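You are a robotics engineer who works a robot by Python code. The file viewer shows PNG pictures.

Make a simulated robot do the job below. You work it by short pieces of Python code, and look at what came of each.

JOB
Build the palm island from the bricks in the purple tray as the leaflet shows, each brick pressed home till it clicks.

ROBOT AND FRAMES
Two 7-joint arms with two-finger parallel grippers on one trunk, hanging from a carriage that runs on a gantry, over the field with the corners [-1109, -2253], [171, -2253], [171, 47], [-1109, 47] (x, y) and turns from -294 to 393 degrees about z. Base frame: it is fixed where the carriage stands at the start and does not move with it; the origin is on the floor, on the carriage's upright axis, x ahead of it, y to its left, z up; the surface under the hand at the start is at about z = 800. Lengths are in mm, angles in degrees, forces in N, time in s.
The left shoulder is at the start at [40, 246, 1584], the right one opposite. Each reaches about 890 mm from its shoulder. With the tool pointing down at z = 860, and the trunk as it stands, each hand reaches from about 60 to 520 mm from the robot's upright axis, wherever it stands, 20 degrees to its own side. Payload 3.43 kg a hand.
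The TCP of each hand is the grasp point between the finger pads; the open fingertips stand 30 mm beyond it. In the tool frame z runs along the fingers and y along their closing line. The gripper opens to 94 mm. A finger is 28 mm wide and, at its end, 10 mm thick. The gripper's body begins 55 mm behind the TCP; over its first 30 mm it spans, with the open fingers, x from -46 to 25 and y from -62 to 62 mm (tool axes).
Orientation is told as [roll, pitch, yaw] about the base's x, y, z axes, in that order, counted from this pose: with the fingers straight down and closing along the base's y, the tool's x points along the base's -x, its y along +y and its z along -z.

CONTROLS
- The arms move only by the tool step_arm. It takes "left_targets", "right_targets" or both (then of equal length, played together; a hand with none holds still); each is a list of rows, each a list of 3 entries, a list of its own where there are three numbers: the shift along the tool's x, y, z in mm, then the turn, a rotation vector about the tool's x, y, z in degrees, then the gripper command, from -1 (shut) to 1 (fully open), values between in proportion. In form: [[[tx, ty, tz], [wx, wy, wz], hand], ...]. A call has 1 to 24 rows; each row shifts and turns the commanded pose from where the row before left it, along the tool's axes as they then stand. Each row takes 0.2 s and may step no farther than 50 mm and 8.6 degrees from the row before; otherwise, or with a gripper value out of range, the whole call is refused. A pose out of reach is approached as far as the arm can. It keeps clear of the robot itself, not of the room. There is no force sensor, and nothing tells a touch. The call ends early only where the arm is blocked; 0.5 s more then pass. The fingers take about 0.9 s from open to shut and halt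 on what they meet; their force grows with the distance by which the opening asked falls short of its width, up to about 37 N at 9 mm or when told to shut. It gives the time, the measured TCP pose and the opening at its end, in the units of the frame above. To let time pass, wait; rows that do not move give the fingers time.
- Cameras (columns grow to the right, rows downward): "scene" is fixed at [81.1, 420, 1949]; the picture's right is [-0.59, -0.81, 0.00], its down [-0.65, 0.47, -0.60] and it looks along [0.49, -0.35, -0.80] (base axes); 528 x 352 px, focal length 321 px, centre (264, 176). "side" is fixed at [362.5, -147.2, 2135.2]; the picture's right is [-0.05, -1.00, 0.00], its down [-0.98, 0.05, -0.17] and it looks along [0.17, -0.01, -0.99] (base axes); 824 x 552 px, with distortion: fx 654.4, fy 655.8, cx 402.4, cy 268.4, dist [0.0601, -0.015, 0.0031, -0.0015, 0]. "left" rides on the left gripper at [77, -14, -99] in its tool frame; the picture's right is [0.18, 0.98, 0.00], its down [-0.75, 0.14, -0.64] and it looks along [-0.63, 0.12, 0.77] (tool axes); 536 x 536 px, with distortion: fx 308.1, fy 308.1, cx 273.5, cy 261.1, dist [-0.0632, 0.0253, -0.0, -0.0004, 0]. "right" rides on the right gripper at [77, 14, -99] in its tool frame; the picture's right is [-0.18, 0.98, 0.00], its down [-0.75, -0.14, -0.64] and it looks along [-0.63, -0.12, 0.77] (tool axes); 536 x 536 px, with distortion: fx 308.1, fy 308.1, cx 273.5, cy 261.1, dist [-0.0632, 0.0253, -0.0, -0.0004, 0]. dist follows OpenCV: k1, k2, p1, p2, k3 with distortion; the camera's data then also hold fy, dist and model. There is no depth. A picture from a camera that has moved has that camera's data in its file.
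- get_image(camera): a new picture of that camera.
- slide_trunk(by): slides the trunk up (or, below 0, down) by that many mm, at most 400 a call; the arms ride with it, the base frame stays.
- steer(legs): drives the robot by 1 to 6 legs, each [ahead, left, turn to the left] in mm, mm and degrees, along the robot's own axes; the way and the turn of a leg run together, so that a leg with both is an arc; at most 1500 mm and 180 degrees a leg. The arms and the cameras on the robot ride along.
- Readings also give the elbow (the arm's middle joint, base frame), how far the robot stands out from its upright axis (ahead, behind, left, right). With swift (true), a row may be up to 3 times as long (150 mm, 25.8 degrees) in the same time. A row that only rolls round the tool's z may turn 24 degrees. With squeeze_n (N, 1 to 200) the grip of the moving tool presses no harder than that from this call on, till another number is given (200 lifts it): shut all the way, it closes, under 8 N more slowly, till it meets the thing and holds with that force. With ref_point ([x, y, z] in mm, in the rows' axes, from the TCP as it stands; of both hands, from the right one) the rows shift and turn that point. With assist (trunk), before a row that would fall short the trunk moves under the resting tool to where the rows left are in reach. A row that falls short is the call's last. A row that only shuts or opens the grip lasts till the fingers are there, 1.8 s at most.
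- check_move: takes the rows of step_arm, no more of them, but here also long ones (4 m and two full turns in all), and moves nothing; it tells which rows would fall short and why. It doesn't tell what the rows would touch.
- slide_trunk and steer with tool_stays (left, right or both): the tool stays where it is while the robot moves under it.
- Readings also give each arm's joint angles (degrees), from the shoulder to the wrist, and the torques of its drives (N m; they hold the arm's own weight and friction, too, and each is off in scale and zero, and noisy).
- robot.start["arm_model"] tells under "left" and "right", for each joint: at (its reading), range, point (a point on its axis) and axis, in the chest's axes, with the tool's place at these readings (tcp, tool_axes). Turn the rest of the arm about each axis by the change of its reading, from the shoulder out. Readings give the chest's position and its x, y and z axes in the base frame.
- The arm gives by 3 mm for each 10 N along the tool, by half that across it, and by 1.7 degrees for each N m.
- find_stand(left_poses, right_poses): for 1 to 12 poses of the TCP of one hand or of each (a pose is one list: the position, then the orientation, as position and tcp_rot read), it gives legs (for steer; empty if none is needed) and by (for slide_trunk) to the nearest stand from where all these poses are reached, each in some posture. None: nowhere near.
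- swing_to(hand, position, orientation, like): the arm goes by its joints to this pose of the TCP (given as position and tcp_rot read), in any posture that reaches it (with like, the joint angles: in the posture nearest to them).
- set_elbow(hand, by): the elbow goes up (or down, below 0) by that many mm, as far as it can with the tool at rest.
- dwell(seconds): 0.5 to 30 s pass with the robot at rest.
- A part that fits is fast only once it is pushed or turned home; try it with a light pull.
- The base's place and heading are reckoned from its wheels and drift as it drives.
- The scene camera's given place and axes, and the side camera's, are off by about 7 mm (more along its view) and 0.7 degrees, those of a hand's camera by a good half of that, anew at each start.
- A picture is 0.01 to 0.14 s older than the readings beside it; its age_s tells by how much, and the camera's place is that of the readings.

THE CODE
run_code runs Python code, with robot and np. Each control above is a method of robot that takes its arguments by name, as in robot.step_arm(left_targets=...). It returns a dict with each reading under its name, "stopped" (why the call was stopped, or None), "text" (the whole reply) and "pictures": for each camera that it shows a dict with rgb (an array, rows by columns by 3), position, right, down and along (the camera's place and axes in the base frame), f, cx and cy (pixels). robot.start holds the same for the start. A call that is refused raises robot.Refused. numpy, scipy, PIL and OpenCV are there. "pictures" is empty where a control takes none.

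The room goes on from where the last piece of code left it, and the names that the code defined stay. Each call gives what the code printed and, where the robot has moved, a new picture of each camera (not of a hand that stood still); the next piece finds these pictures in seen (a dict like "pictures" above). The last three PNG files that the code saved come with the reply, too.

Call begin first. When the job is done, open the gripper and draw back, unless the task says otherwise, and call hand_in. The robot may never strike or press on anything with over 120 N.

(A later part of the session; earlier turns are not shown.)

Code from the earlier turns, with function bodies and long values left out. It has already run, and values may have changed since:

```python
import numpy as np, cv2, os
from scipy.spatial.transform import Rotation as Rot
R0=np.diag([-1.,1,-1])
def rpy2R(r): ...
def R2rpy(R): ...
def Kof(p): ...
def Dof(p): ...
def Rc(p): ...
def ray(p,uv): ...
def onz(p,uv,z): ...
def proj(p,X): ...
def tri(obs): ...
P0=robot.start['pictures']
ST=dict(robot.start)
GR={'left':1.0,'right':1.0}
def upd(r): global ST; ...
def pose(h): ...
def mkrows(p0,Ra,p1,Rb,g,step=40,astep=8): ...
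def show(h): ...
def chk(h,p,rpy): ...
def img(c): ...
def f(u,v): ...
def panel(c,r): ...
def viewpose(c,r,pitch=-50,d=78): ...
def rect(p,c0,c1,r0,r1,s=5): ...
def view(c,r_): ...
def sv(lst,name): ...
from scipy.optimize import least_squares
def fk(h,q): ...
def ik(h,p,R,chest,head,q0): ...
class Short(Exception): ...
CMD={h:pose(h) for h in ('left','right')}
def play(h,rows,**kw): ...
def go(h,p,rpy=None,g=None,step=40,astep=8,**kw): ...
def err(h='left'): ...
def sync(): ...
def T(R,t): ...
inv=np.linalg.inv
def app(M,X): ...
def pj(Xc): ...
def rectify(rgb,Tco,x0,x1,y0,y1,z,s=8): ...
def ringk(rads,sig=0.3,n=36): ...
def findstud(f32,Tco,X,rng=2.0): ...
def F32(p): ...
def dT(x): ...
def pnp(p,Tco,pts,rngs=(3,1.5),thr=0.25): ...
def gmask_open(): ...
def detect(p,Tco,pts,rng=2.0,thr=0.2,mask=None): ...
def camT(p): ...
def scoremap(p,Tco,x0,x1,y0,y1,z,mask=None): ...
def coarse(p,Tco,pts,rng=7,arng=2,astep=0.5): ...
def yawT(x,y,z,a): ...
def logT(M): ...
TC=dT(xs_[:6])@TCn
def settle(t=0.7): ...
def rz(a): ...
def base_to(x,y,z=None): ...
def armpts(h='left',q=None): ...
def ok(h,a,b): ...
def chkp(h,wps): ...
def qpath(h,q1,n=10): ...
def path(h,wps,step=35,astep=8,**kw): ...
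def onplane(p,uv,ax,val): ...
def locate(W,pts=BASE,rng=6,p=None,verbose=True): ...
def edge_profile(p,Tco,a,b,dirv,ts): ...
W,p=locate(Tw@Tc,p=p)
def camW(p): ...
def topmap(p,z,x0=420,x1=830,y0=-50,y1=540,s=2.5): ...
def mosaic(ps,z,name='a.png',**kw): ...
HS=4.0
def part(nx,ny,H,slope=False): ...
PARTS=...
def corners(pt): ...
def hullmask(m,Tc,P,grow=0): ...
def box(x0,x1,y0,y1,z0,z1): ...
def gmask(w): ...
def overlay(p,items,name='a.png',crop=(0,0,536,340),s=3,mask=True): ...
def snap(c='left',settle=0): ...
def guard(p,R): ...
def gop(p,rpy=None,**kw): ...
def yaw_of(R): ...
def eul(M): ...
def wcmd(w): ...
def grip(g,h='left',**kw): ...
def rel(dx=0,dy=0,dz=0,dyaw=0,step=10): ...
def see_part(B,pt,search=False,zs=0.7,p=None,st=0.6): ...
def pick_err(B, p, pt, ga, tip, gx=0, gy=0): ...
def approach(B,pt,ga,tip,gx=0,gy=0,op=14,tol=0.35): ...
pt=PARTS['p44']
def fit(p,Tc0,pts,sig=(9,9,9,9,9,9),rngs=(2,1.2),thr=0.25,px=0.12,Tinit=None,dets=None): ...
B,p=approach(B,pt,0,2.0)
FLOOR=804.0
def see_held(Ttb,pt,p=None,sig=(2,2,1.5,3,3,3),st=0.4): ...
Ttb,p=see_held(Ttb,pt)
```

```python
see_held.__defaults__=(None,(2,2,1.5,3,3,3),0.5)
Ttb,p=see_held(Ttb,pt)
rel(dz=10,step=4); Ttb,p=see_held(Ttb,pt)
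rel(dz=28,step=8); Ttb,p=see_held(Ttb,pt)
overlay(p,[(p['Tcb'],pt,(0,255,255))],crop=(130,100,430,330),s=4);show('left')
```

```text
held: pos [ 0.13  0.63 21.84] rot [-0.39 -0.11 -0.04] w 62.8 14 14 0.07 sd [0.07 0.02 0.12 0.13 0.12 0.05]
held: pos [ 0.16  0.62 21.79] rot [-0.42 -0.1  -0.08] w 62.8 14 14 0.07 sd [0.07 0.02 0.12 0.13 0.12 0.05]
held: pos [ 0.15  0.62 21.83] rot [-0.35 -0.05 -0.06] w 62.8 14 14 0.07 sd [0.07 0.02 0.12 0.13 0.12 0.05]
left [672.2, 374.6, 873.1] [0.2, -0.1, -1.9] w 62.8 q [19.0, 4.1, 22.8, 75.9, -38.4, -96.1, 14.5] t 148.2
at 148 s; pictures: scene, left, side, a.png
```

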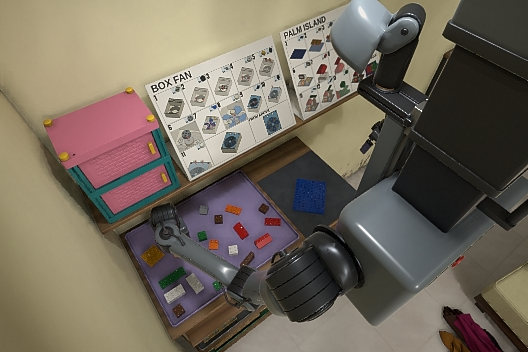

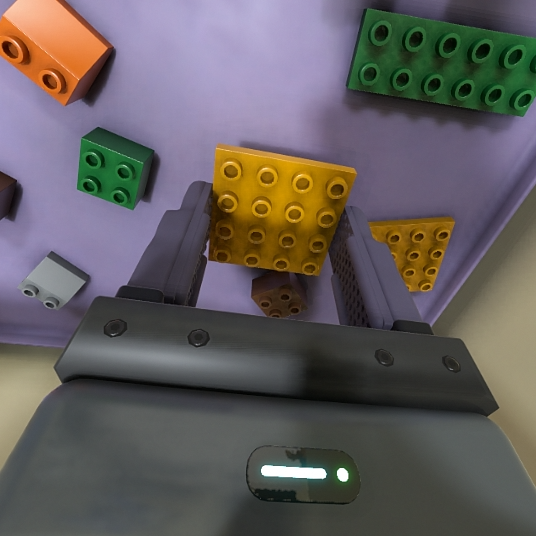

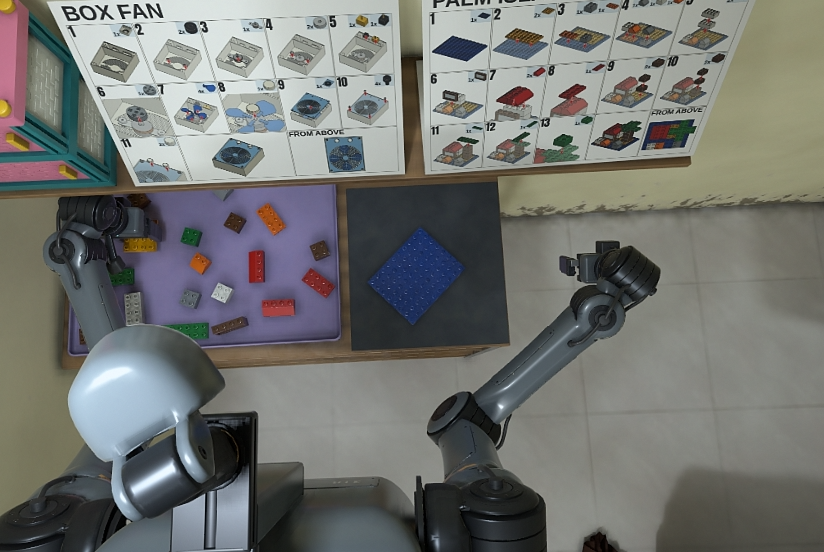

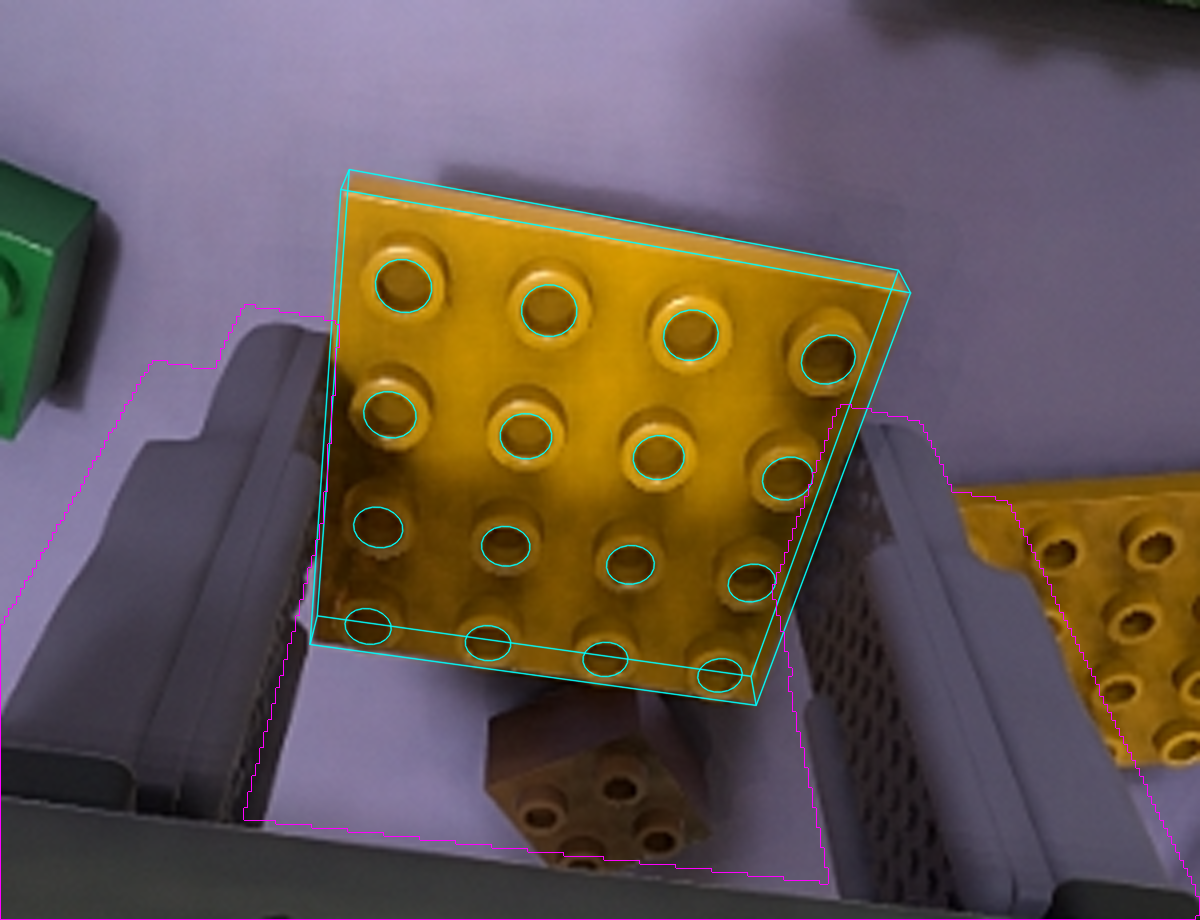

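```python
TC[1,3]-=0.6; Ttb[1,3]-=0.6
print('wall floor line',onz(P0['side'],[(190,380),(189,470)],0),'table corner',onz(P0['left'],[(392,64),(312,320)],802))
MODEL=[('base',PARTS['base'],yawT(80,64,0,0))]
def planes(pt):
    a,b,H=pt['nx']*8,pt['ny']*8,pt['H']
    body=[([1,0,0],a),([-1,0,0],a),([0,1,0],b),([0,-1,0],b),([0,0,1],-HS),([0,0,-1],HS+H)]
    if pt['slope']: body.append(([15.2/16,0,1],-HS))
    st=[([1,0,0],(0 if pt['slope'] else a)-3.2),([-1,0,0],a-3.2),([0,1,0],b-3.2),([0,-1,0],b-3.2),([0,0,1],-0.3),([0,0,-1],HS)]
    return [(np.array([q[0] for q in P],float),np.array([q[1] for q in P],float)) for P in (body,st)]
def occluded(X,C,pt,Tp):
    Ti=inv(Tp);x=app(Ti,X);c=app(Ti,C);o=np.zeros(len(X),bool)
    for N,dd in planes(pt):
        den=(c-x)@N.T;num=dd-x@N.T
        with np.errstate(divide='ignore',invalid='ignore'): t=num/den
        t0=np.where(den<0,t,-np.inf).max(1).clip(0,None);t1=np.where(den>0,t,np.inf).min(1).clip(None,1)
        o|=t0<t1
    return o
RING=np.array([[5.3*np.cos(a),5.3*np.sin(a),0] for a in np.arange(8)*np.pi/4])
def vis_studs(Tcp,held=None,model=None,names=None):
    model=MODEL if model is None else model
    C=inv(Tcp)[:3,3];out=[]
    occ=[(pt,Tp) for _,pt,Tp in model]+([] if held is None else [held])
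    for nm,pt,Tp in model:
        if names is not None and nm not in names: continue
        X=app(Tp,pt['studs']);Q=(X[:,None]+RING).reshape(-1,3);o=np.zeros(len(Q),bool)
        for p2,T2 in occ:
            if T2 is not Tp: o|=occluded(Q,C,p2,T2)
        out+=list(X[~o.reshape(-1,8).any(1)])
    return np.round(np.array(out),3).reshape(-1,3)
def flatW(M): return yawT(M[0,3],M[1,3],M[2,3],yaw_of(M))
ZB=812.5
def see_model(Ttb=None,pt=None,search=False,p=None,st=0.6,maxn=40,names=None,zs=0.7):
    global W
    p=snap(settle=st) if p is None else p
    W0=flatW(W);W0[2,3]=ZB
    Tc=inv(camW(p))@W0;Ti=Tc
    def pts_(Tq):
        held=None if Ttb is None else (pt,inv(Tq)@inv(TC)@Ttb)
        X=vis_studs(Tq,held,names=names);uv=pj(app(Tq,X))
        k=(uv.min(1)>8)&(uv.max(1)<528)&(app(Tq,X)[:,2]>40);X=X[k];uv=uv[k].astype(int)
        X=X[p['mask'][uv[:,1],uv[:,0]]==0]
        if len(X)>maxn: X=X[np.random.RandomState(0).permutation(len(X))[:maxn]]
        return X
    if search: Ti,b=coarse(p,Tc,pts_(Tc),rng=7,arng=1.5,astep=0.75)
    X=pts_(Ti)
    Tc,inf=fit(p,Tc,X,sig=(9,9,zs,0.12,0.12,5),Tinit=Ti,rngs=(2.5,),thr=0.3)
    if inf['good']<0.75*len(X):
        Tc,inf=fit(p,inv(camW(p))@W0,X,sig=(9,9,zs,0.12,0.12,5),Tinit=Tc,rngs=(1.5,),thr=0.3)
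    p['Tcp']=Tc;p['inf']=inf;inf['cand']=len(X)
    if inf['good']>=3 and inf['good']>=0.6*inf['n']: W=camW(p)@Tc
    else: raise Short('poor model fit %s/%s/%s'%(inf['good'],inf['n'],len(X)))
    return p
def ov_model(p,extra=[],name='a.png',**kw):
    it=[(p['Tcp'],p['inf']['X'][p['inf']['e']<0.6],(255,255,0)),(p['Tcp'],p['inf']['X'][p['inf']['e']>=0.6],(255,0,0)),(p['Tcp']@MODEL[0][2],dict(PARTS['base'],studs=np.zeros((0,3))),(255,255,0))]
    return overlay(p,it+extra,name,mask=False,**kw)
gop([590,340,876],step=20); gop([595,250,900],step=25)
base_to(151,10,1410); show('left')
gop([600,210,915],[0,0,-45],step=25); show('left')
base_to(95,-380); show('left'); print(ST['chest position'],ST['right_position'])
```

```text
wall floor line [[396.26 528.41   0.  ]
 [122.78 526.36   0.  ]] table corner [[424.68 542.01 802.  ]
 [875.05 569.15 802.  ]]
time: 150.5
left_position: [592.9, 303.3, 884.2]
left_tcp_rot: [0.2, -0.1, -1.8]
left_gripper_width: 62.8
left_joint angles: [6.0, -7.5, 23.3, 97.4, -44.3, -103.5, 19.8]
left_joint torques: [12.81, 0.74, -2.04, 9.37, 0.02, 0.03, -0.11]
left_elbow: [256.4, 220.5, 1037.4]
left hand out of reach, approached as far as the arm can: row 2 (row 2: the arm would meet the robot's body; short by 9.0 mm and 0.0 degrees)
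right_position: [557.6, -502.8, 931.7]
right_tcp_rot: [-0.2, -14.8, -0.5]
right_gripper_width: 93.8
right_joint angles: [12.1, -4.9, 49.1, 102.0, -9.2, -96.7, -40.5]
right_joint torques: [6.69, 8.48, -2.07, 9.22, -0.08, 0.16, 0.08]
right_elbow: [276.7, -232.7, 1044.5]
left joints allow a turn about the tool's z of: [0.0, -230.0]
trunk travel left (down, up): [-524.0, 257.0]
robot x, y, heading: [151.8, 8.2, -1.0]
stands out: [486.0, 94.0, 378.0, 569.0]
chest position: [152.0, 10.8, 1370.6]
chest axes: [[0.9999, -0.0162, 0.0], [0.0162, 0.9999, 0.0002], [0.0, -0.0002, 1.0]]
Traceback (most recent call last):
  File "code46", line 57, in <module>
    gop([590,340,876],step=20); gop([595,250,900],step=25)
                                ~~~^^^^^^^^^^^^^^^^^^^^^^^
  File "code41", line 61, in gop
    return go('left',p,R,**kw)
  File "code14", line 19, in go
    return play(h,mkrows(p0,Ra,p,Rb,GR[h],step,astep),**kw)
  File "code14", line 13, in play
    CMD[h]=pose(h); print(r['text']); raise Short()
                                      ^^^^^^^^^^^^^
Short
at 150 s; pictures: scene, left, side
```

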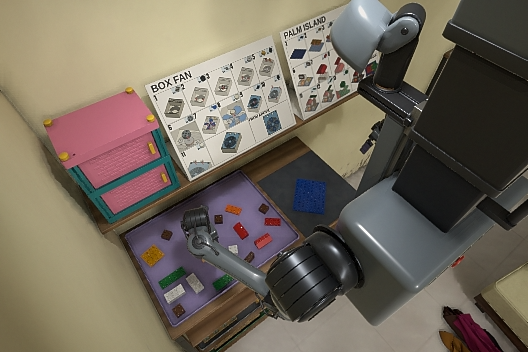

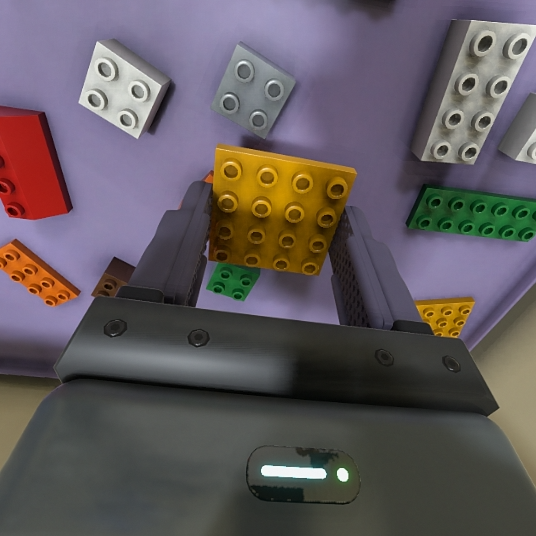

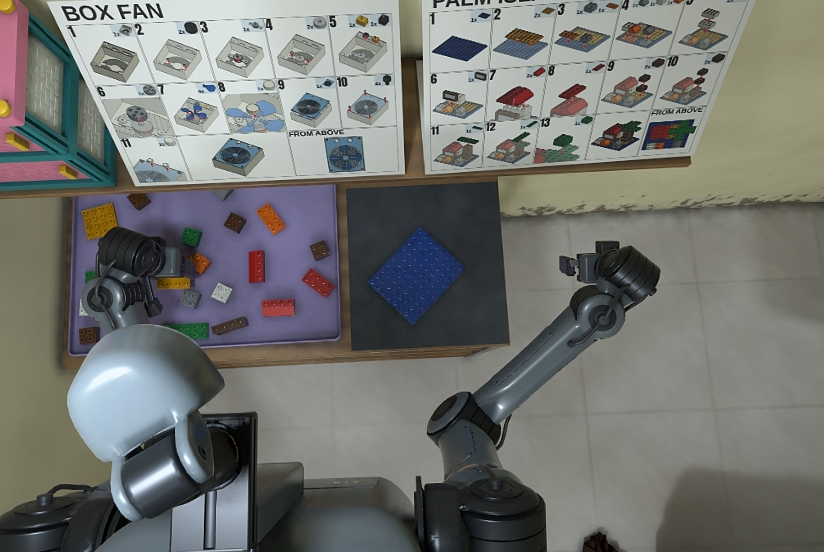

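```python
base_to(152,11,1415); show('left')
base_to(95,-380); show('left'); print(ST['chest position'],ST['right_position'],ST['robot x, y, heading'])
def tool_for(Wp,Tpb,Ttb,h):
    # world tool pose that puts the held brick h above its seat
    return Wp@T(np.eye(3),[0,0,h])@Tpb@inv(Ttb)
Tpb=yawT(48,80,6.4,180)
G=tool_for(flatW(W),Tpb,Ttb,30); print(G[:3,3],R2rpy(G[:3,:3]))
print(chkp('left',[([570,-120,915],[0,0,-45]),(G[:3,3],[0,0,-45.5])]))
```

```text
left [591.7, 304.3, 928.5] [0.2, -0.1, -1.9] w 62.8 q [6.3, -8.1, 24.4, 97.3, -46.8, -103.9, 21.3] t 152.1
left [535.1, -74.6, 928.7] [0.2, -0.1, -1.8] w 62.8 q [6.3, -8.1, 24.4, 97.3, -46.8, -103.9, 21.3] t 155.4
[96.6, -368.8, 1414.0] [502.5, -882.1, 975.7] [97.2, -365.6, -0.9]
[ 582.73 -207.67  871.05] [  0.35   0.05 -45.48]
left hand would fall short: row 1, 2, 3 (row 1: the arm would meet the robot's body; short by 18.0 mm and 13.0 degrees; another posture of the arm reaches the last pose; with assist the robot looks for a place from which the rows are in reach)
at 155 s; pictures: scene, right, left, side
```

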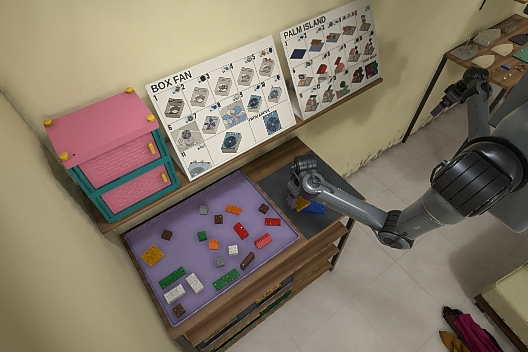

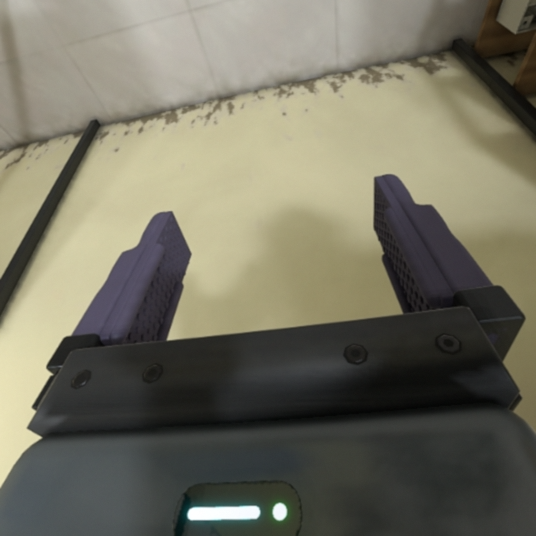

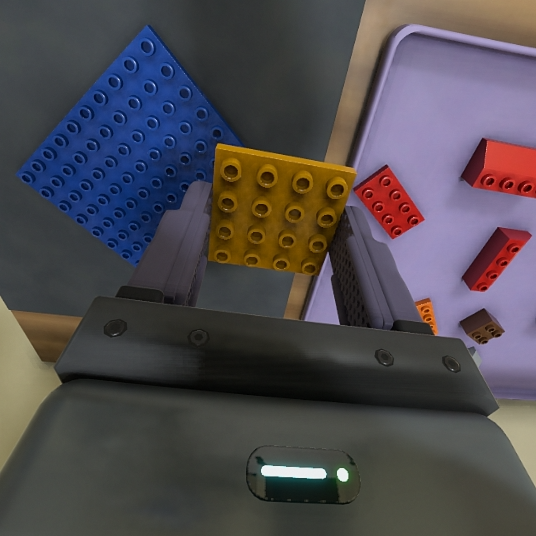

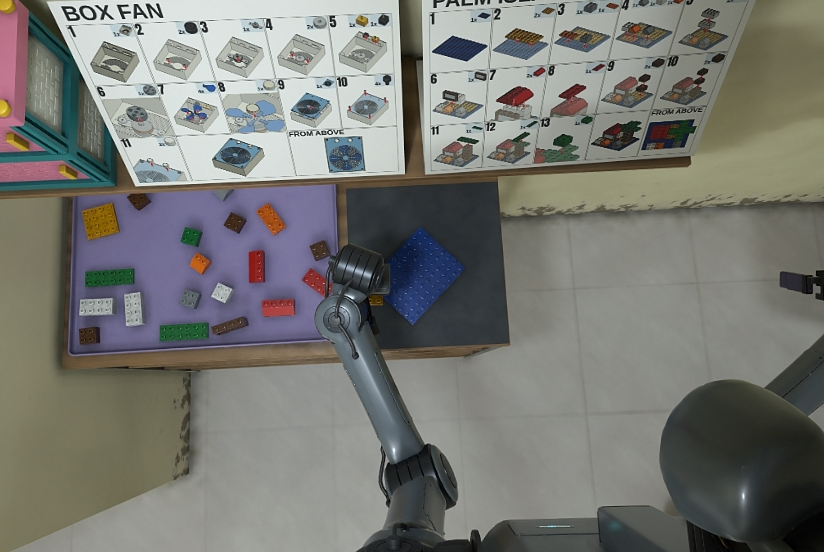

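```python
wps=[([583,-150,885],[0,0,-2]),([583,-207,875],[0,0,-45.5])]
t=chkp('left',wps);print(t);assert 'every' in t
path('left',wps,step=20); show('left')
p=see_model(Ttb,pt,search=True);print(p['inf']['good'],p['inf']['n'],p['inf']['med'],app(W,[80,64,0]),eul(W))
Ttb,p=see_held(Ttb,pt,p=p)
ov_model(p,[(p['Tcb'],pt,(0,255,255)),(p['Tcp']@Tpb,dict(pt,studs=np.zeros((0,3))),(255,0,255))]);
```

```text
every row is in reach
left [584.2, -207.4, 875.0] [-0.4, -0.1, -45.5] w 62.8 q [15.5, -0.6, -1.4, 74.4, -55.5, -90.0, 12.4] t 158.0
33 33 0.08 [ 570.77 -175.05  811.62] [  0.03  -0.03 134.44]
held: pos [ 0.12  0.03 21.76] rot [-0.33  0.   -0.03] w 62.8 14 14 0.08 sd [0.07 0.02 0.12 0.13 0.12 0.05]
at 159 s; pictures: scene, left, side, a.png
```

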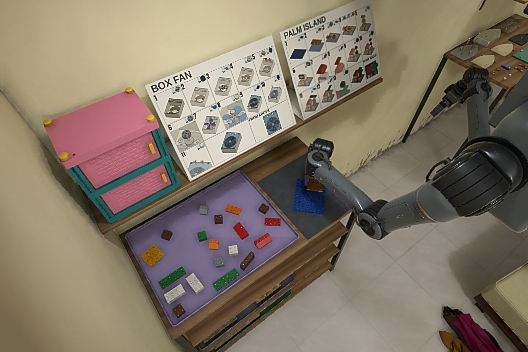

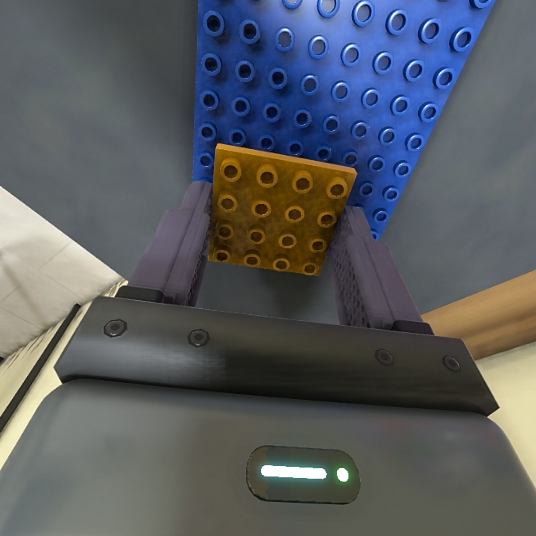

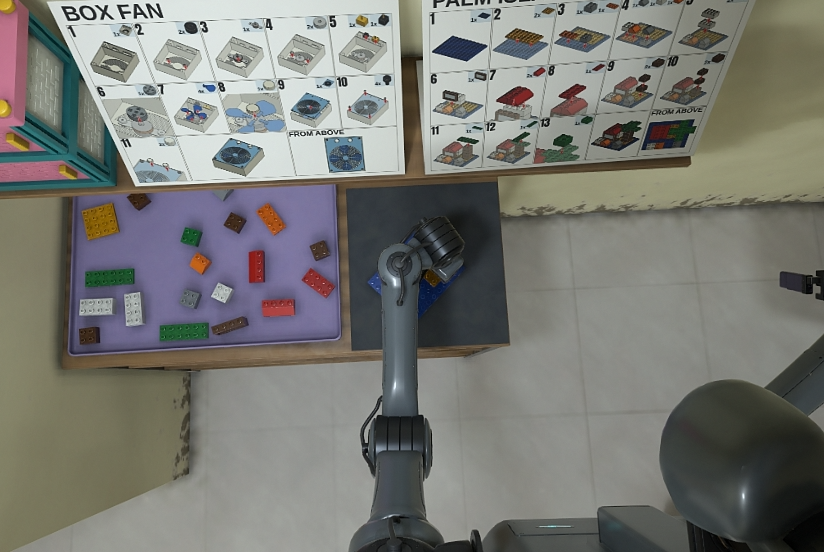

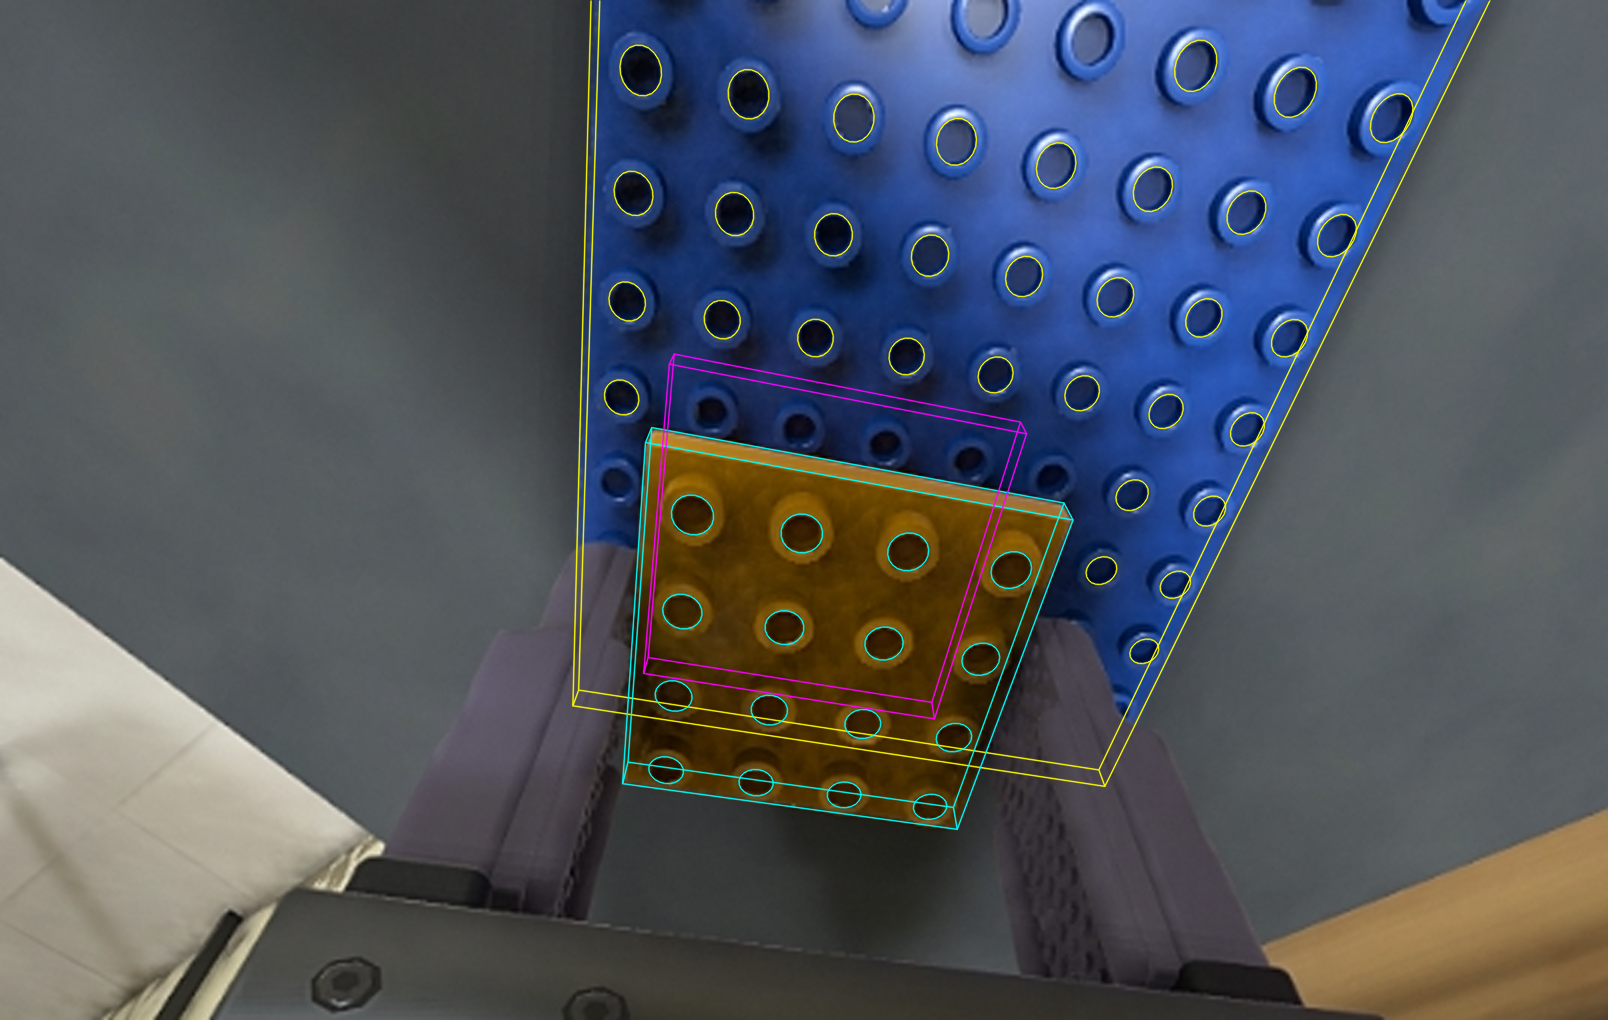

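```python
def perr(p,Tpb,Ttb,pt):
    # held brick relative to its seat, plate axes: bottom-centre offset (u,v,h), rotation (ru,rv,yaw)
    M=inv(p['Tcp'])@inv(TC)@Ttb; b=[0,0,-HS-pt['H']]
    return np.r_[app(M,b)-app(Tpb,b),np.degrees(Rot.from_matrix(M[:3,:3]@Tpb[:3,:3].T).as_rotvec())]
def pmove(d,r=(0,0,0),step=5,**kw):
    Rw=flatW(W)[:3,:3];p0,R=CMD['left']
    dR=Rot.from_rotvec(np.radians(Rw@np.array(r,float))).as_matrix()
    tipw=p0+R@[0,0,32]
    return go('left',tipw+Rw@np.array(d,float)-dR@R@[0,0,32],dR@R,step=step,astep=3,**kw)
E=perr(p,Tpb,Ttb,pt);print(E)
pmove([-E[0],-E[1],9-E[2]],[0,0,-E[5]],step=6)
p=see_model(Ttb,pt);E=perr(p,Tpb,Ttb,pt);print(E,p['inf']['good'],p['inf']['sd'])
for d in ([0,0,0],[0,0,0],[.5,0,0],[.5,0,0],[-.5,0,0],[-.5,0,0],[0,.5,0],[0,-.5,0],[0,0,-1],[0,0,-1],[0,0,2]):
    pmove(d);p=see_model(Ttb,pt,maxn=20);E2=perr(p,Tpb,Ttb,pt);print(d,E2-E,'|',E2,'|',err()[:3]);E=E2
```

```text
[-1.02 -1.36 34.93  0.4   0.03  0.13]
[-0.81 -0.9  10.03  0.4   0.    0.15] 32 [0.01 0.01 0.04 0.05 0.05 0.01]
[0, 0, 0] [-0.03  0.04  0.03  0.07 -0.   -0.01] | [-0.83 -0.86 10.06  0.47  0.    0.14] | [ 2.68 -1.08  1.23]
[0, 0, 0] [ 0.   -0.03 -0.01 -0.01 -0.01  0.  ] | [-0.83 -0.88 10.06  0.46 -0.01  0.14] | [ 2.68 -1.08  1.33]
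[0.5, 0, 0] [ 1.05  0.17 -0.07 -0.02  0.02  0.01] | [ 0.21 -0.71  9.99  0.44  0.01  0.15] | [1.93 0.07 0.83]
[0.5, 0, 0] [-0.02 -0.05 -1.07  0.04 -0.05 -0.  ] | [ 0.2  -0.77  8.92  0.47 -0.04  0.15] | [ 2.08 -1.39  0.93]
[-0.5, 0, 0] [ 0.03  0.08  0.02  0.02  0.02 -0.01] | [ 0.22 -0.69  8.94  0.5  -0.02  0.15] | [ 1.73 -1.03  0.83]
[-0.5, 0, 0] [-0.01 -0.01 -0.01 -0.01  0.    0.01] | [ 0.21 -0.7   8.93  0.49 -0.02  0.15] | [ 1.38 -0.68  0.83]
[0, 0.5, 0] [-0.16  1.07 -0.06 -0.06  0.02 -0.01] | [ 0.06  0.37  8.86  0.42 -0.    0.14] | [ 0.34 -2.03  0.33]
[0, -0.5, 0] [ 1.03  0.17 -0.03  0.03  0.05  0.01] | [1.09 0.54 8.83 0.45 0.04 0.15] | [-0.42 -0.28  0.23]
[0, 0, -1] [ 0.   -0.08 -1.06 -0.02 -0.02  0.02] | [1.09 0.46 7.77 0.43 0.03 0.16] | [-1.12  0.12  0.03]
[0, 0, -1] [-0.56  0.18 -0.96 -0.01 -0.03 -0.02] | [ 0.54  0.64  6.81  0.42 -0.    0.15] | [-0.72 -0.58  0.23]
[0, 0, 2] [-0.07  0.08  1.92  0.03  0.01 -0.01] | [0.46 0.73 8.73 0.46 0.01 0.13] | [ 0.78 -1.98 -1.27]
at 172 s; pictures: scene, left, side
```

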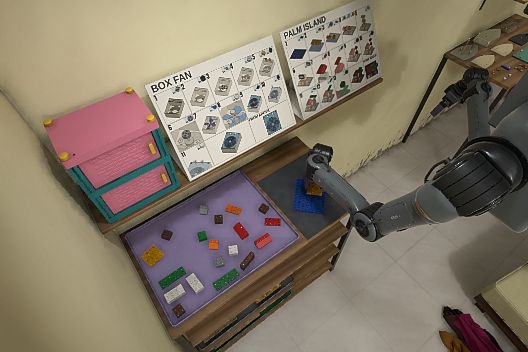

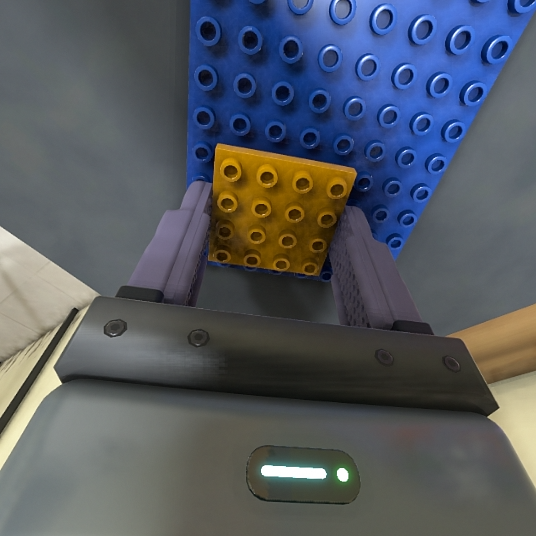

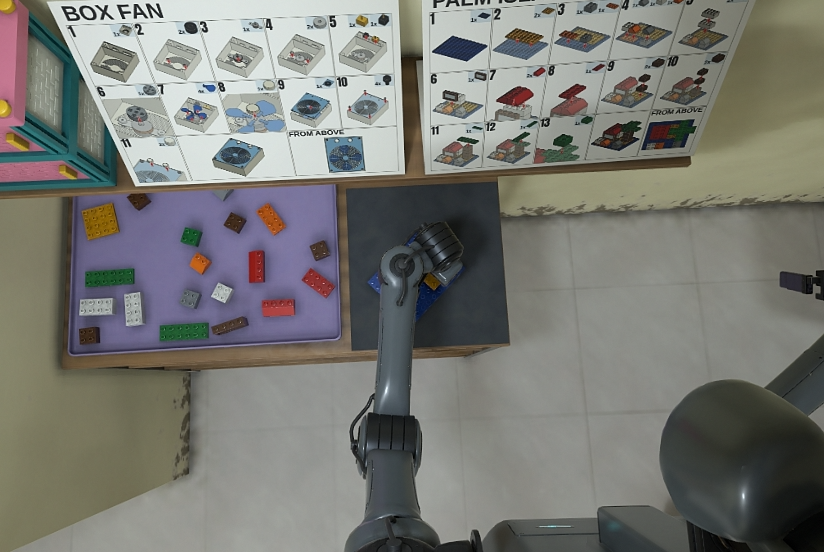

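```python
pmove([0,0,3]);p=see_model(Ttb,pt,maxn=16)
Rw=flatW(W)[:3,:3]
def wpos(p): return Rw@perr(p,Tpb,Ttb,pt)[:3]
e0=wpos(p);c0=CMD['left'][0].copy();r0=p['tp'].copy()
for d in [[.25,0,0]]*8+[[0,.25,0]]*8+[[-.25,-.25,0]]*8:
    go('left',CMD['left'][0]+d);p=see_model(Ttb,pt,maxn=12)
    print(CMD['left'][0]-c0,'vis',wpos(p)-e0,'read',p['tp']-r0,p['q'],ST['chest position'])
```

```text
[0.25 0.   0.  ] vis [ 0.04  0.   -0.07] read [0.1 0.  0. ] [15.8, 2.5, -6.6, 71.2, -52.1, -84.5, 13.0] [96.6, -368.8, 1414.0]
[0.5 0.  0. ] vis [ 0.64  0.8  -0.16] read [ 0.4  0.7 -1. ] [15.9, 2.6, -6.5, 71.0, -52.1, -84.5, 13.0] [96.6, -368.8, 1414.0]
[0.75 0.   0.  ] vis [ 1.44  0.23 -0.18] read [ 1.4  0.6 -1.5] [16.0, 2.6, -6.7, 70.8, -52.0, -84.4, 13.0] [96.6, -368.8, 1414.0]
[1. 0. 0.] vis [ 1.41  0.25 -0.2 ] read [ 1.3  0.6 -1.5] [16.0, 2.6, -6.7, 70.8, -52.0, -84.4, 13.0] [96.6, -368.8, 1414.0]
[1.25 0.   0.  ] vis [ 1.41  0.23 -0.14] read [ 1.4  0.6 -1.5] [16.0, 2.6, -6.7, 70.8, -52.0, -84.4, 13.0] [96.6, -368.8, 1414.0]
[1.5 0.  0. ] vis [ 1.43  0.25 -0.17] read [ 1.4  0.6 -1.5] [16.0, 2.6, -6.7, 70.8, -52.0, -84.4, 13.0] [96.6, -368.8, 1414.0]
[1.75 0.   0.  ] vis [ 2.8   0.49 -0.23] read [ 1.4  0.3 -2. ] [16.3, 2.6, -6.7, 70.5, -51.9, -84.3, 12.9] [96.6, -368.8, 1414.0]
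[2. 0. 0.] vis [2.72 0.45 0.62] read [ 3.2  0.2 -1.8] [16.2, 2.5, -6.5, 70.7, -52.0, -84.5, 12.9] [96.6, -368.8, 1414.0]
[2.   0.25 0.  ] vis [ 2.83 -0.59 -0.1 ] read [ 2.4 -0.2 -1. ] [16.3, 2.6, -6.8, 70.5, -51.8, -84.3, 12.9] [96.6, -368.8, 1414.0]
[2.  0.5 0. ] vis [2.9 0.  0.2] read [ 2.5  0.4 -0.7] [16.3, 2.6, -6.7, 70.6, -51.9, -84.4, 12.9] [96.6, -368.8, 1414.0]
[2.   0.75 0.  ] vis [3.51 0.84 0.18] read [ 2.7  0.8 -0.3] [16.4, 2.6, -6.6, 70.4, -51.9, -84.3, 12.8] [96.6, -368.8, 1414.0]
[2. 1. 0.] vis [4.09 1.64 0.12] read [ 3.1  2.  -0.5] [16.4, 2.7, -6.6, 70.3, -51.9, -84.2, 12.7] [96.6, -368.8, 1414.0]
[2.   1.25 0.  ] vis [3.23 2.22 0.07] read [ 2.5  2.1 -1.2] [16.3, 2.7, -6.5, 70.5, -52.0, -84.3, 12.7] [96.6, -368.8, 1414.0]
[2.  1.5 0. ] vis [ 2.44  2.85 -0.03] read [ 2.5  2.7 -2. ] [16.1, 2.7, -6.3, 70.7, -52.1, -84.4, 12.7] [96.6, -368.8, 1414.0]
[2.   1.75 0.  ] vis [2.45 2.81 0.02] read [ 2.6  2.7 -1.9] [16.1, 2.7, -6.3, 70.7, -52.1, -84.4, 12.7] [96.6, -368.8, 1414.0]
[2. 2. 0.] vis [ 3.07  2.78 -0.23] read [ 2.4  2.4 -0.3] [16.2, 2.7, -6.4, 70.5, -52.0, -84.3, 12.7] [96.6, -368.8, 1414.0]
[1.75 1.75 0.  ] vis [ 3.13  2.76 -0.22] read [ 2.4  2.4 -0.3] [16.2, 2.7, -6.4, 70.5, -52.0, -84.3, 12.7] [96.6, -368.8, 1414.0]
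[1.5 1.5 0. ] vis [ 2.49  1.93 -0.28] read [2.9 2.9 0.4] [16.2, 2.7, -6.5, 70.6, -52.0, -84.3, 12.8] [96.6, -368.8, 1414.0]
[1.25 1.25 0.  ] vis [1.62 2.45 0.67] read [1.4 2.4 0.5] [16.0, 2.6, -6.2, 71.0, -52.2, -84.6, 12.8] [96.6, -368.8, 1414.0]
[1. 1. 0.] vis [ 1.    1.68 -0.43] read [ 0.5  2.5 -1.9] [15.9, 2.7, -6.5, 71.0, -52.1, -84.4, 12.8] [96.6, -368.8, 1414.0]
[0.75 0.75 0.  ] vis [ 1.05  1.63 -0.41] read [ 0.6  2.4 -1.8] [15.9, 2.7, -6.5, 71.0, -52.1, -84.4, 12.9] [96.6, -368.8, 1414.0]
[0.5 0.5 0. ] vis [0.97 1.61 0.59] read [-0.2  0.7 -0.7] [15.9, 2.5, -6.3, 71.1, -52.2, -84.6, 12.8] [96.6, -368.8, 1414.0]
[0.25 0.25 0.  ] vis [0.12 0.41 0.53] read [-1.1  0.7 -0.4] [15.7, 2.5, -6.4, 71.3, -52.2, -84.7, 12.9] [96.6, -368.8, 1414.0]
[0. 0. 0.] vis [ 0.14  0.44 -0.45] read [ 0.2  0.1 -0.1] [15.8, 2.6, -6.6, 71.1, -52.0, -84.4, 12.9] [96.6, -368.8, 1414.0]
at 198 s; pictures: scene, side
```

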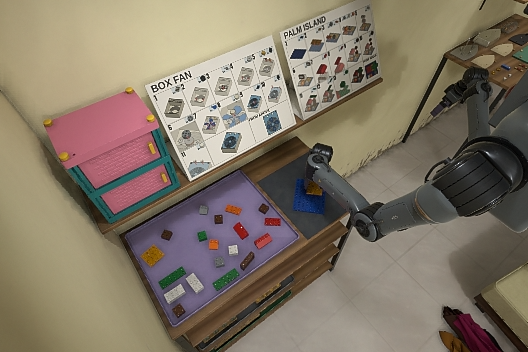

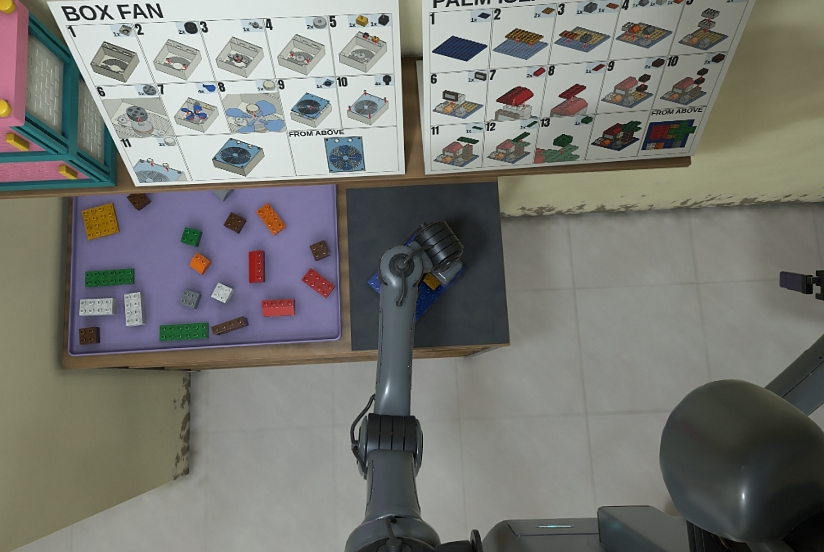

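```python
def align(Tpb,Ttb,pt,h,tol=0.4,n=12,names=None,tilt=False):
    hist=[]
    for i in range(n):
        p=see_model(Ttb,pt,maxn=24,names=names);E=perr(p,Tpb,Ttb,pt)
        print(' al',E,p['inf']['good'],p['inf']['n'])
        if np.hypot(*E[:2])<tol+0.02*i and abs(E[2]-h)<1.0 and abs(E[5])<0.35: return p,E
        d=np.array([-E[0],-E[1],h-E[2]]);big=np.linalg.norm(d)>2.5
        g=1 if big else 0.6
        pmove(d*g,[-E[3]*tilt*g,-E[4]*tilt*g,-E[5]*g],step=4)
    p=see_model(Ttb,pt,maxn=24,names=names);return p,perr(p,Tpb,Ttb,pt)
pmove([0,0,0],[-0.3,0,0])
p,E=align(Tpb,Ttb,pt,6.0)
for i in range(5):
    pmove([0,0,-1.2]);p=see_model(Ttb,pt,maxn=24);Ttb2,p=see_held(Ttb,pt,p=p);E=perr(p,Tpb,Ttb2,pt);print(i,E,err()[:3],ST['left_joint torques'][:4],app(W,[80,64,0]))
ov_model(p,[(p['Tcb'],pt,(0,255,255))],crop=(130,70,430,300),s=4);
```

```text
al [ 0.88  0.2  10.96 -0.07 -0.08  0.16] 23 23
 al [ 0.02 -0.91  5.89 -0.08 -0.05 -0.34] 22 22
 al [-0.2   0.52  6.72 -0.01 -0.03  0.16] 22 22
 al [ 0.05 -1.    6.62 -0.06 -0.01  0.16] 22 22
 al [-0.07  0.06  6.5  -0.03 -0.08 -0.34] 22 22
held: pos [ 0.12  0.   21.79] rot [-0.27 -0.08  0.08] w 62.8 14 14 0.09 sd [0.07 0.02 0.11 0.13 0.12 0.05]
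0 [ 0.08 -0.96  4.48 -0.11  0.04 -0.23] [ 1.8  -0.45 -0.08] [15.38, -0.93, 1.43, 9.57] [ 571.5  -175.3   812.43]
held: pos [ 0.11  0.   21.8 ] rot [-0.29 -0.06  0.08] w 62.8 14 14 0.09 sd [0.07 0.02 0.11 0.13 0.12 0.05]
1 [-0.03  0.05  3.74 -0.09  0.04 -0.03] [ 1.9  -0.85 -0.38] [14.63, -0.63, 1.33, 8.92] [ 572.36 -174.88  811.65]
held: pos [ 0.11 -0.   21.8 ] rot [-0.3  -0.06  0.07] w 62.8 14 14 0.1 sd [0.07 0.02 0.12 0.13 0.12 0.05]
2 [-0.03  0.05  3.59 -0.03  0.07 -0.04] [2.   0.25 1.32] [14.86, -0.69, 1.55, 8.65] [ 572.42 -173.82  812.3 ]
held: pos [ 0.11 -0.01 21.8 ] rot [-0.3  -0.06  0.06] w 62.8 14 14 0.09 sd [0.07 0.02 0.11 0.13 0.12 0.05]
3 [-0.04  0.05  3.44 -0.02  0.01 -0.04] [2.   0.25 2.42] [14.33, -0.46, 1.53, 7.43] [ 572.38 -173.78  812.39]
held: pos [ 0.11 -0.01 21.79] rot [-0.29 -0.07  0.07] w 62.8 14 14 0.08 sd [0.07 0.02 0.12 0.13 0.12 0.05]
4 [-0.05  0.03  3.28  0.02 -0.03 -0.03] [2.1  0.25 3.42] [13.03, 0.74, 1.14, 6.33] [ 572.46 -173.78  812.34]
at 209 s; pictures: scene, left, side, a.png
```

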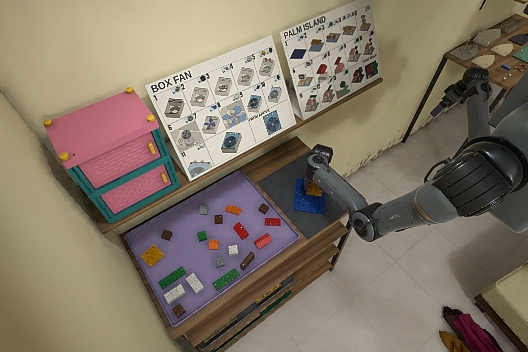

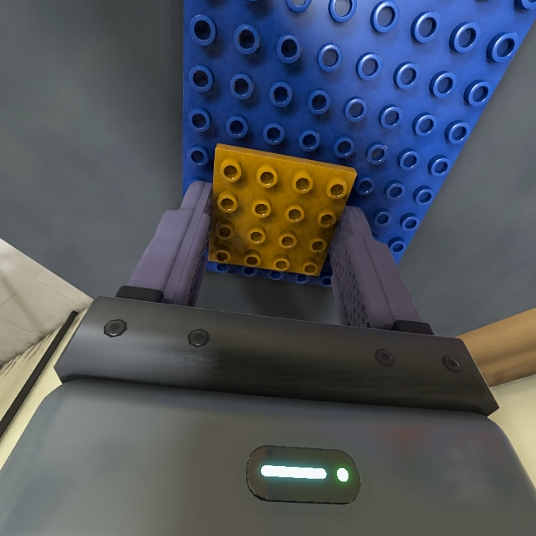

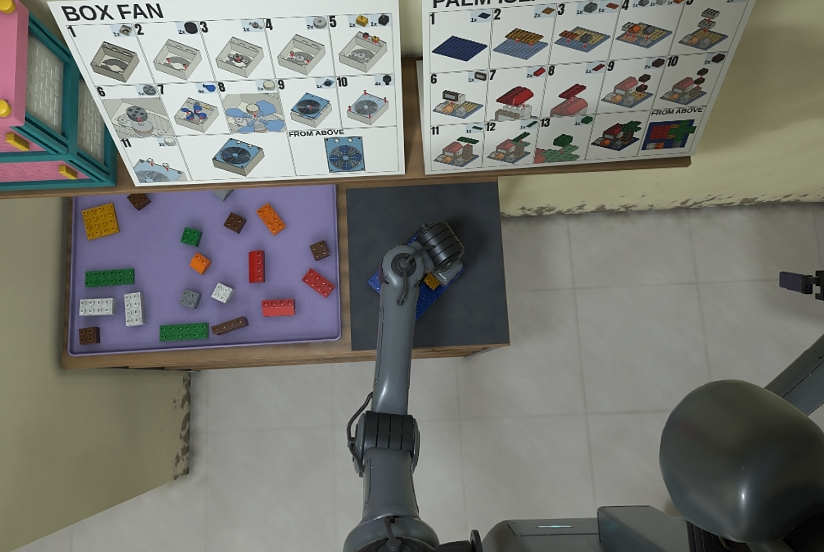

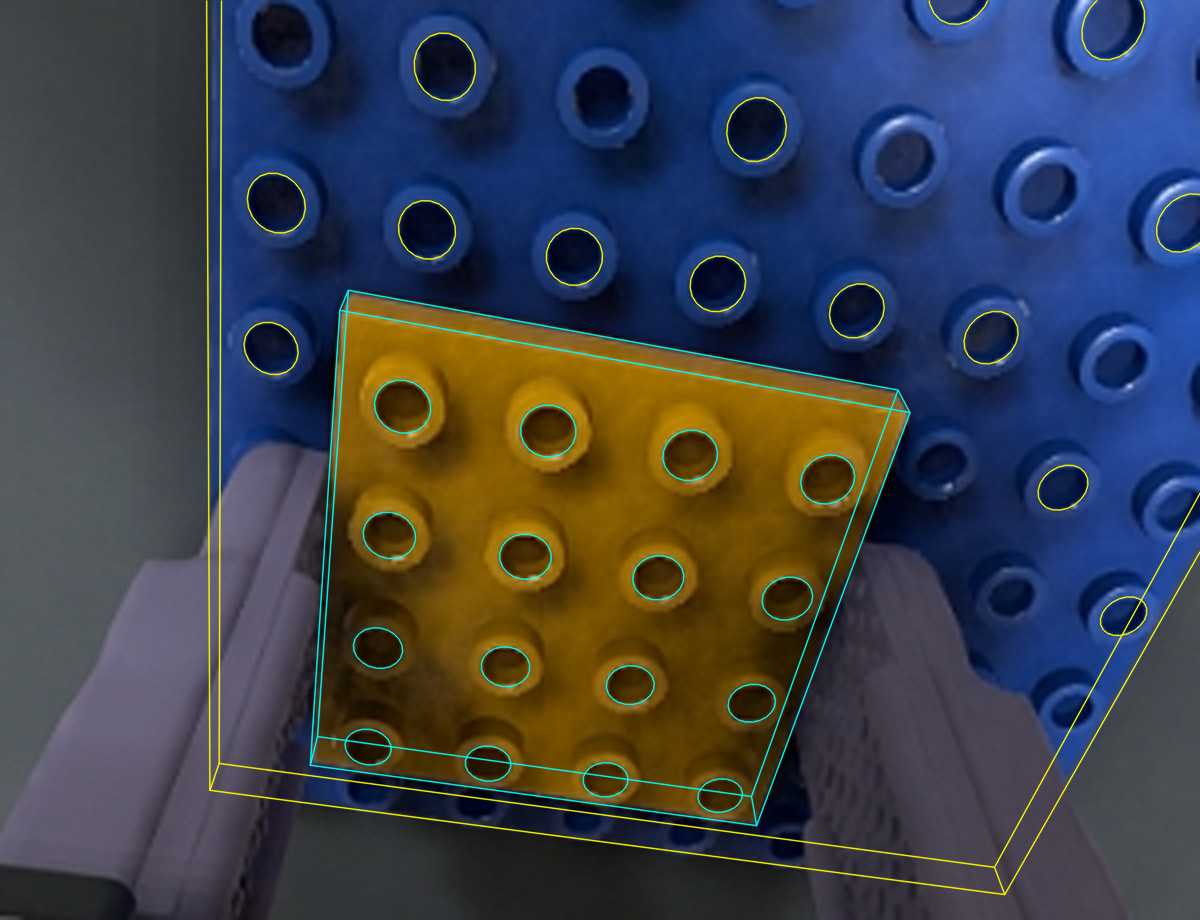

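```python
for i in range(6):
    pmove([0,0,-2]);p=see_model(Ttb,pt,maxn=24);Ttb2,p=see_held(Ttb,pt,p=p);E=perr(p,Tpb,Ttb2,pt);print(i,E,err()[:3],ST['left_joint torques'][:4])
    if E[2]<2.0: break
ov_model(p,[(p['Tcb'],pt,(0,255,255))],crop=(130,70,430,300),s=4);
```

```text
held: pos [ 0.12 -0.02 21.78] rot [-0.25 -0.07  0.08] w 62.8 14 14 0.09 sd [0.07 0.02 0.11 0.13 0.12 0.05]
0 [-0.04  0.03  3.24  0.01 -0.02 -0.03] [2.2  0.25 5.32] [12.3, 1.15, 1.35, 5.74]
held: pos [ 0.11 -0.02 21.78] rot [-0.32 -0.04  0.05] w 62.8 14 14 0.07 sd [0.07 0.02 0.11 0.13 0.11 0.05]
1 [-0.05  0.03  3.06  0.07 -0.16 -0.05] [2.3  0.25 7.22] [11.12, 1.93, 0.97, 4.2]
held: pos [ 0.14 -0.04 21.75] rot [-0.23 -0.07  0.1 ] w 62.8 14 14 0.08 sd [0.07 0.02 0.11 0.13 0.12 0.05]
2 [-0.05  0.02  2.96  0.03 -0.16 -0.04] [2.1  0.35 9.52] [10.21, 2.56, 0.88, 2.74]
held: pos [ 0.16 -0.04 21.68] rot [-0.08 -0.04  0.19] w 62.8 14 14 0.09 sd [0.07 0.02 0.11 0.13 0.11 0.05]
3 [-0.05  0.01  2.91 -0.14 -0.11  0.  ] [ 2.2   0.35 11.32] [8.41, 1.82, 1.31, 0.38]
held: pos [ 0.28 -0.09 21.17] rot [0.22 0.04 0.24] w 62.8 14 14 0.08 sd [0.07 0.02 0.11 0.13 0.11 0.05]
4 [-0.04  0.02  2.77 -0.35 -0.16 -0.05] [ 1.4  -0.85 12.22] [7.12, 2.46, 1.07, -0.46]
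held: pos [ 0.3  -0.11 21.09] rot [0.33 0.01 0.28] w 62.8 14 14 0.06 sd [0.07 0.02 0.11 0.13 0.11 0.05]
5 [-0.06 -0.02  2.7  -0.36 -0.14 -0.01] [ 1.5  -0.75 14.12] [6.04, 3.21, 2.39, -3.18]
at 215 s; pictures: scene, side, a.png
```

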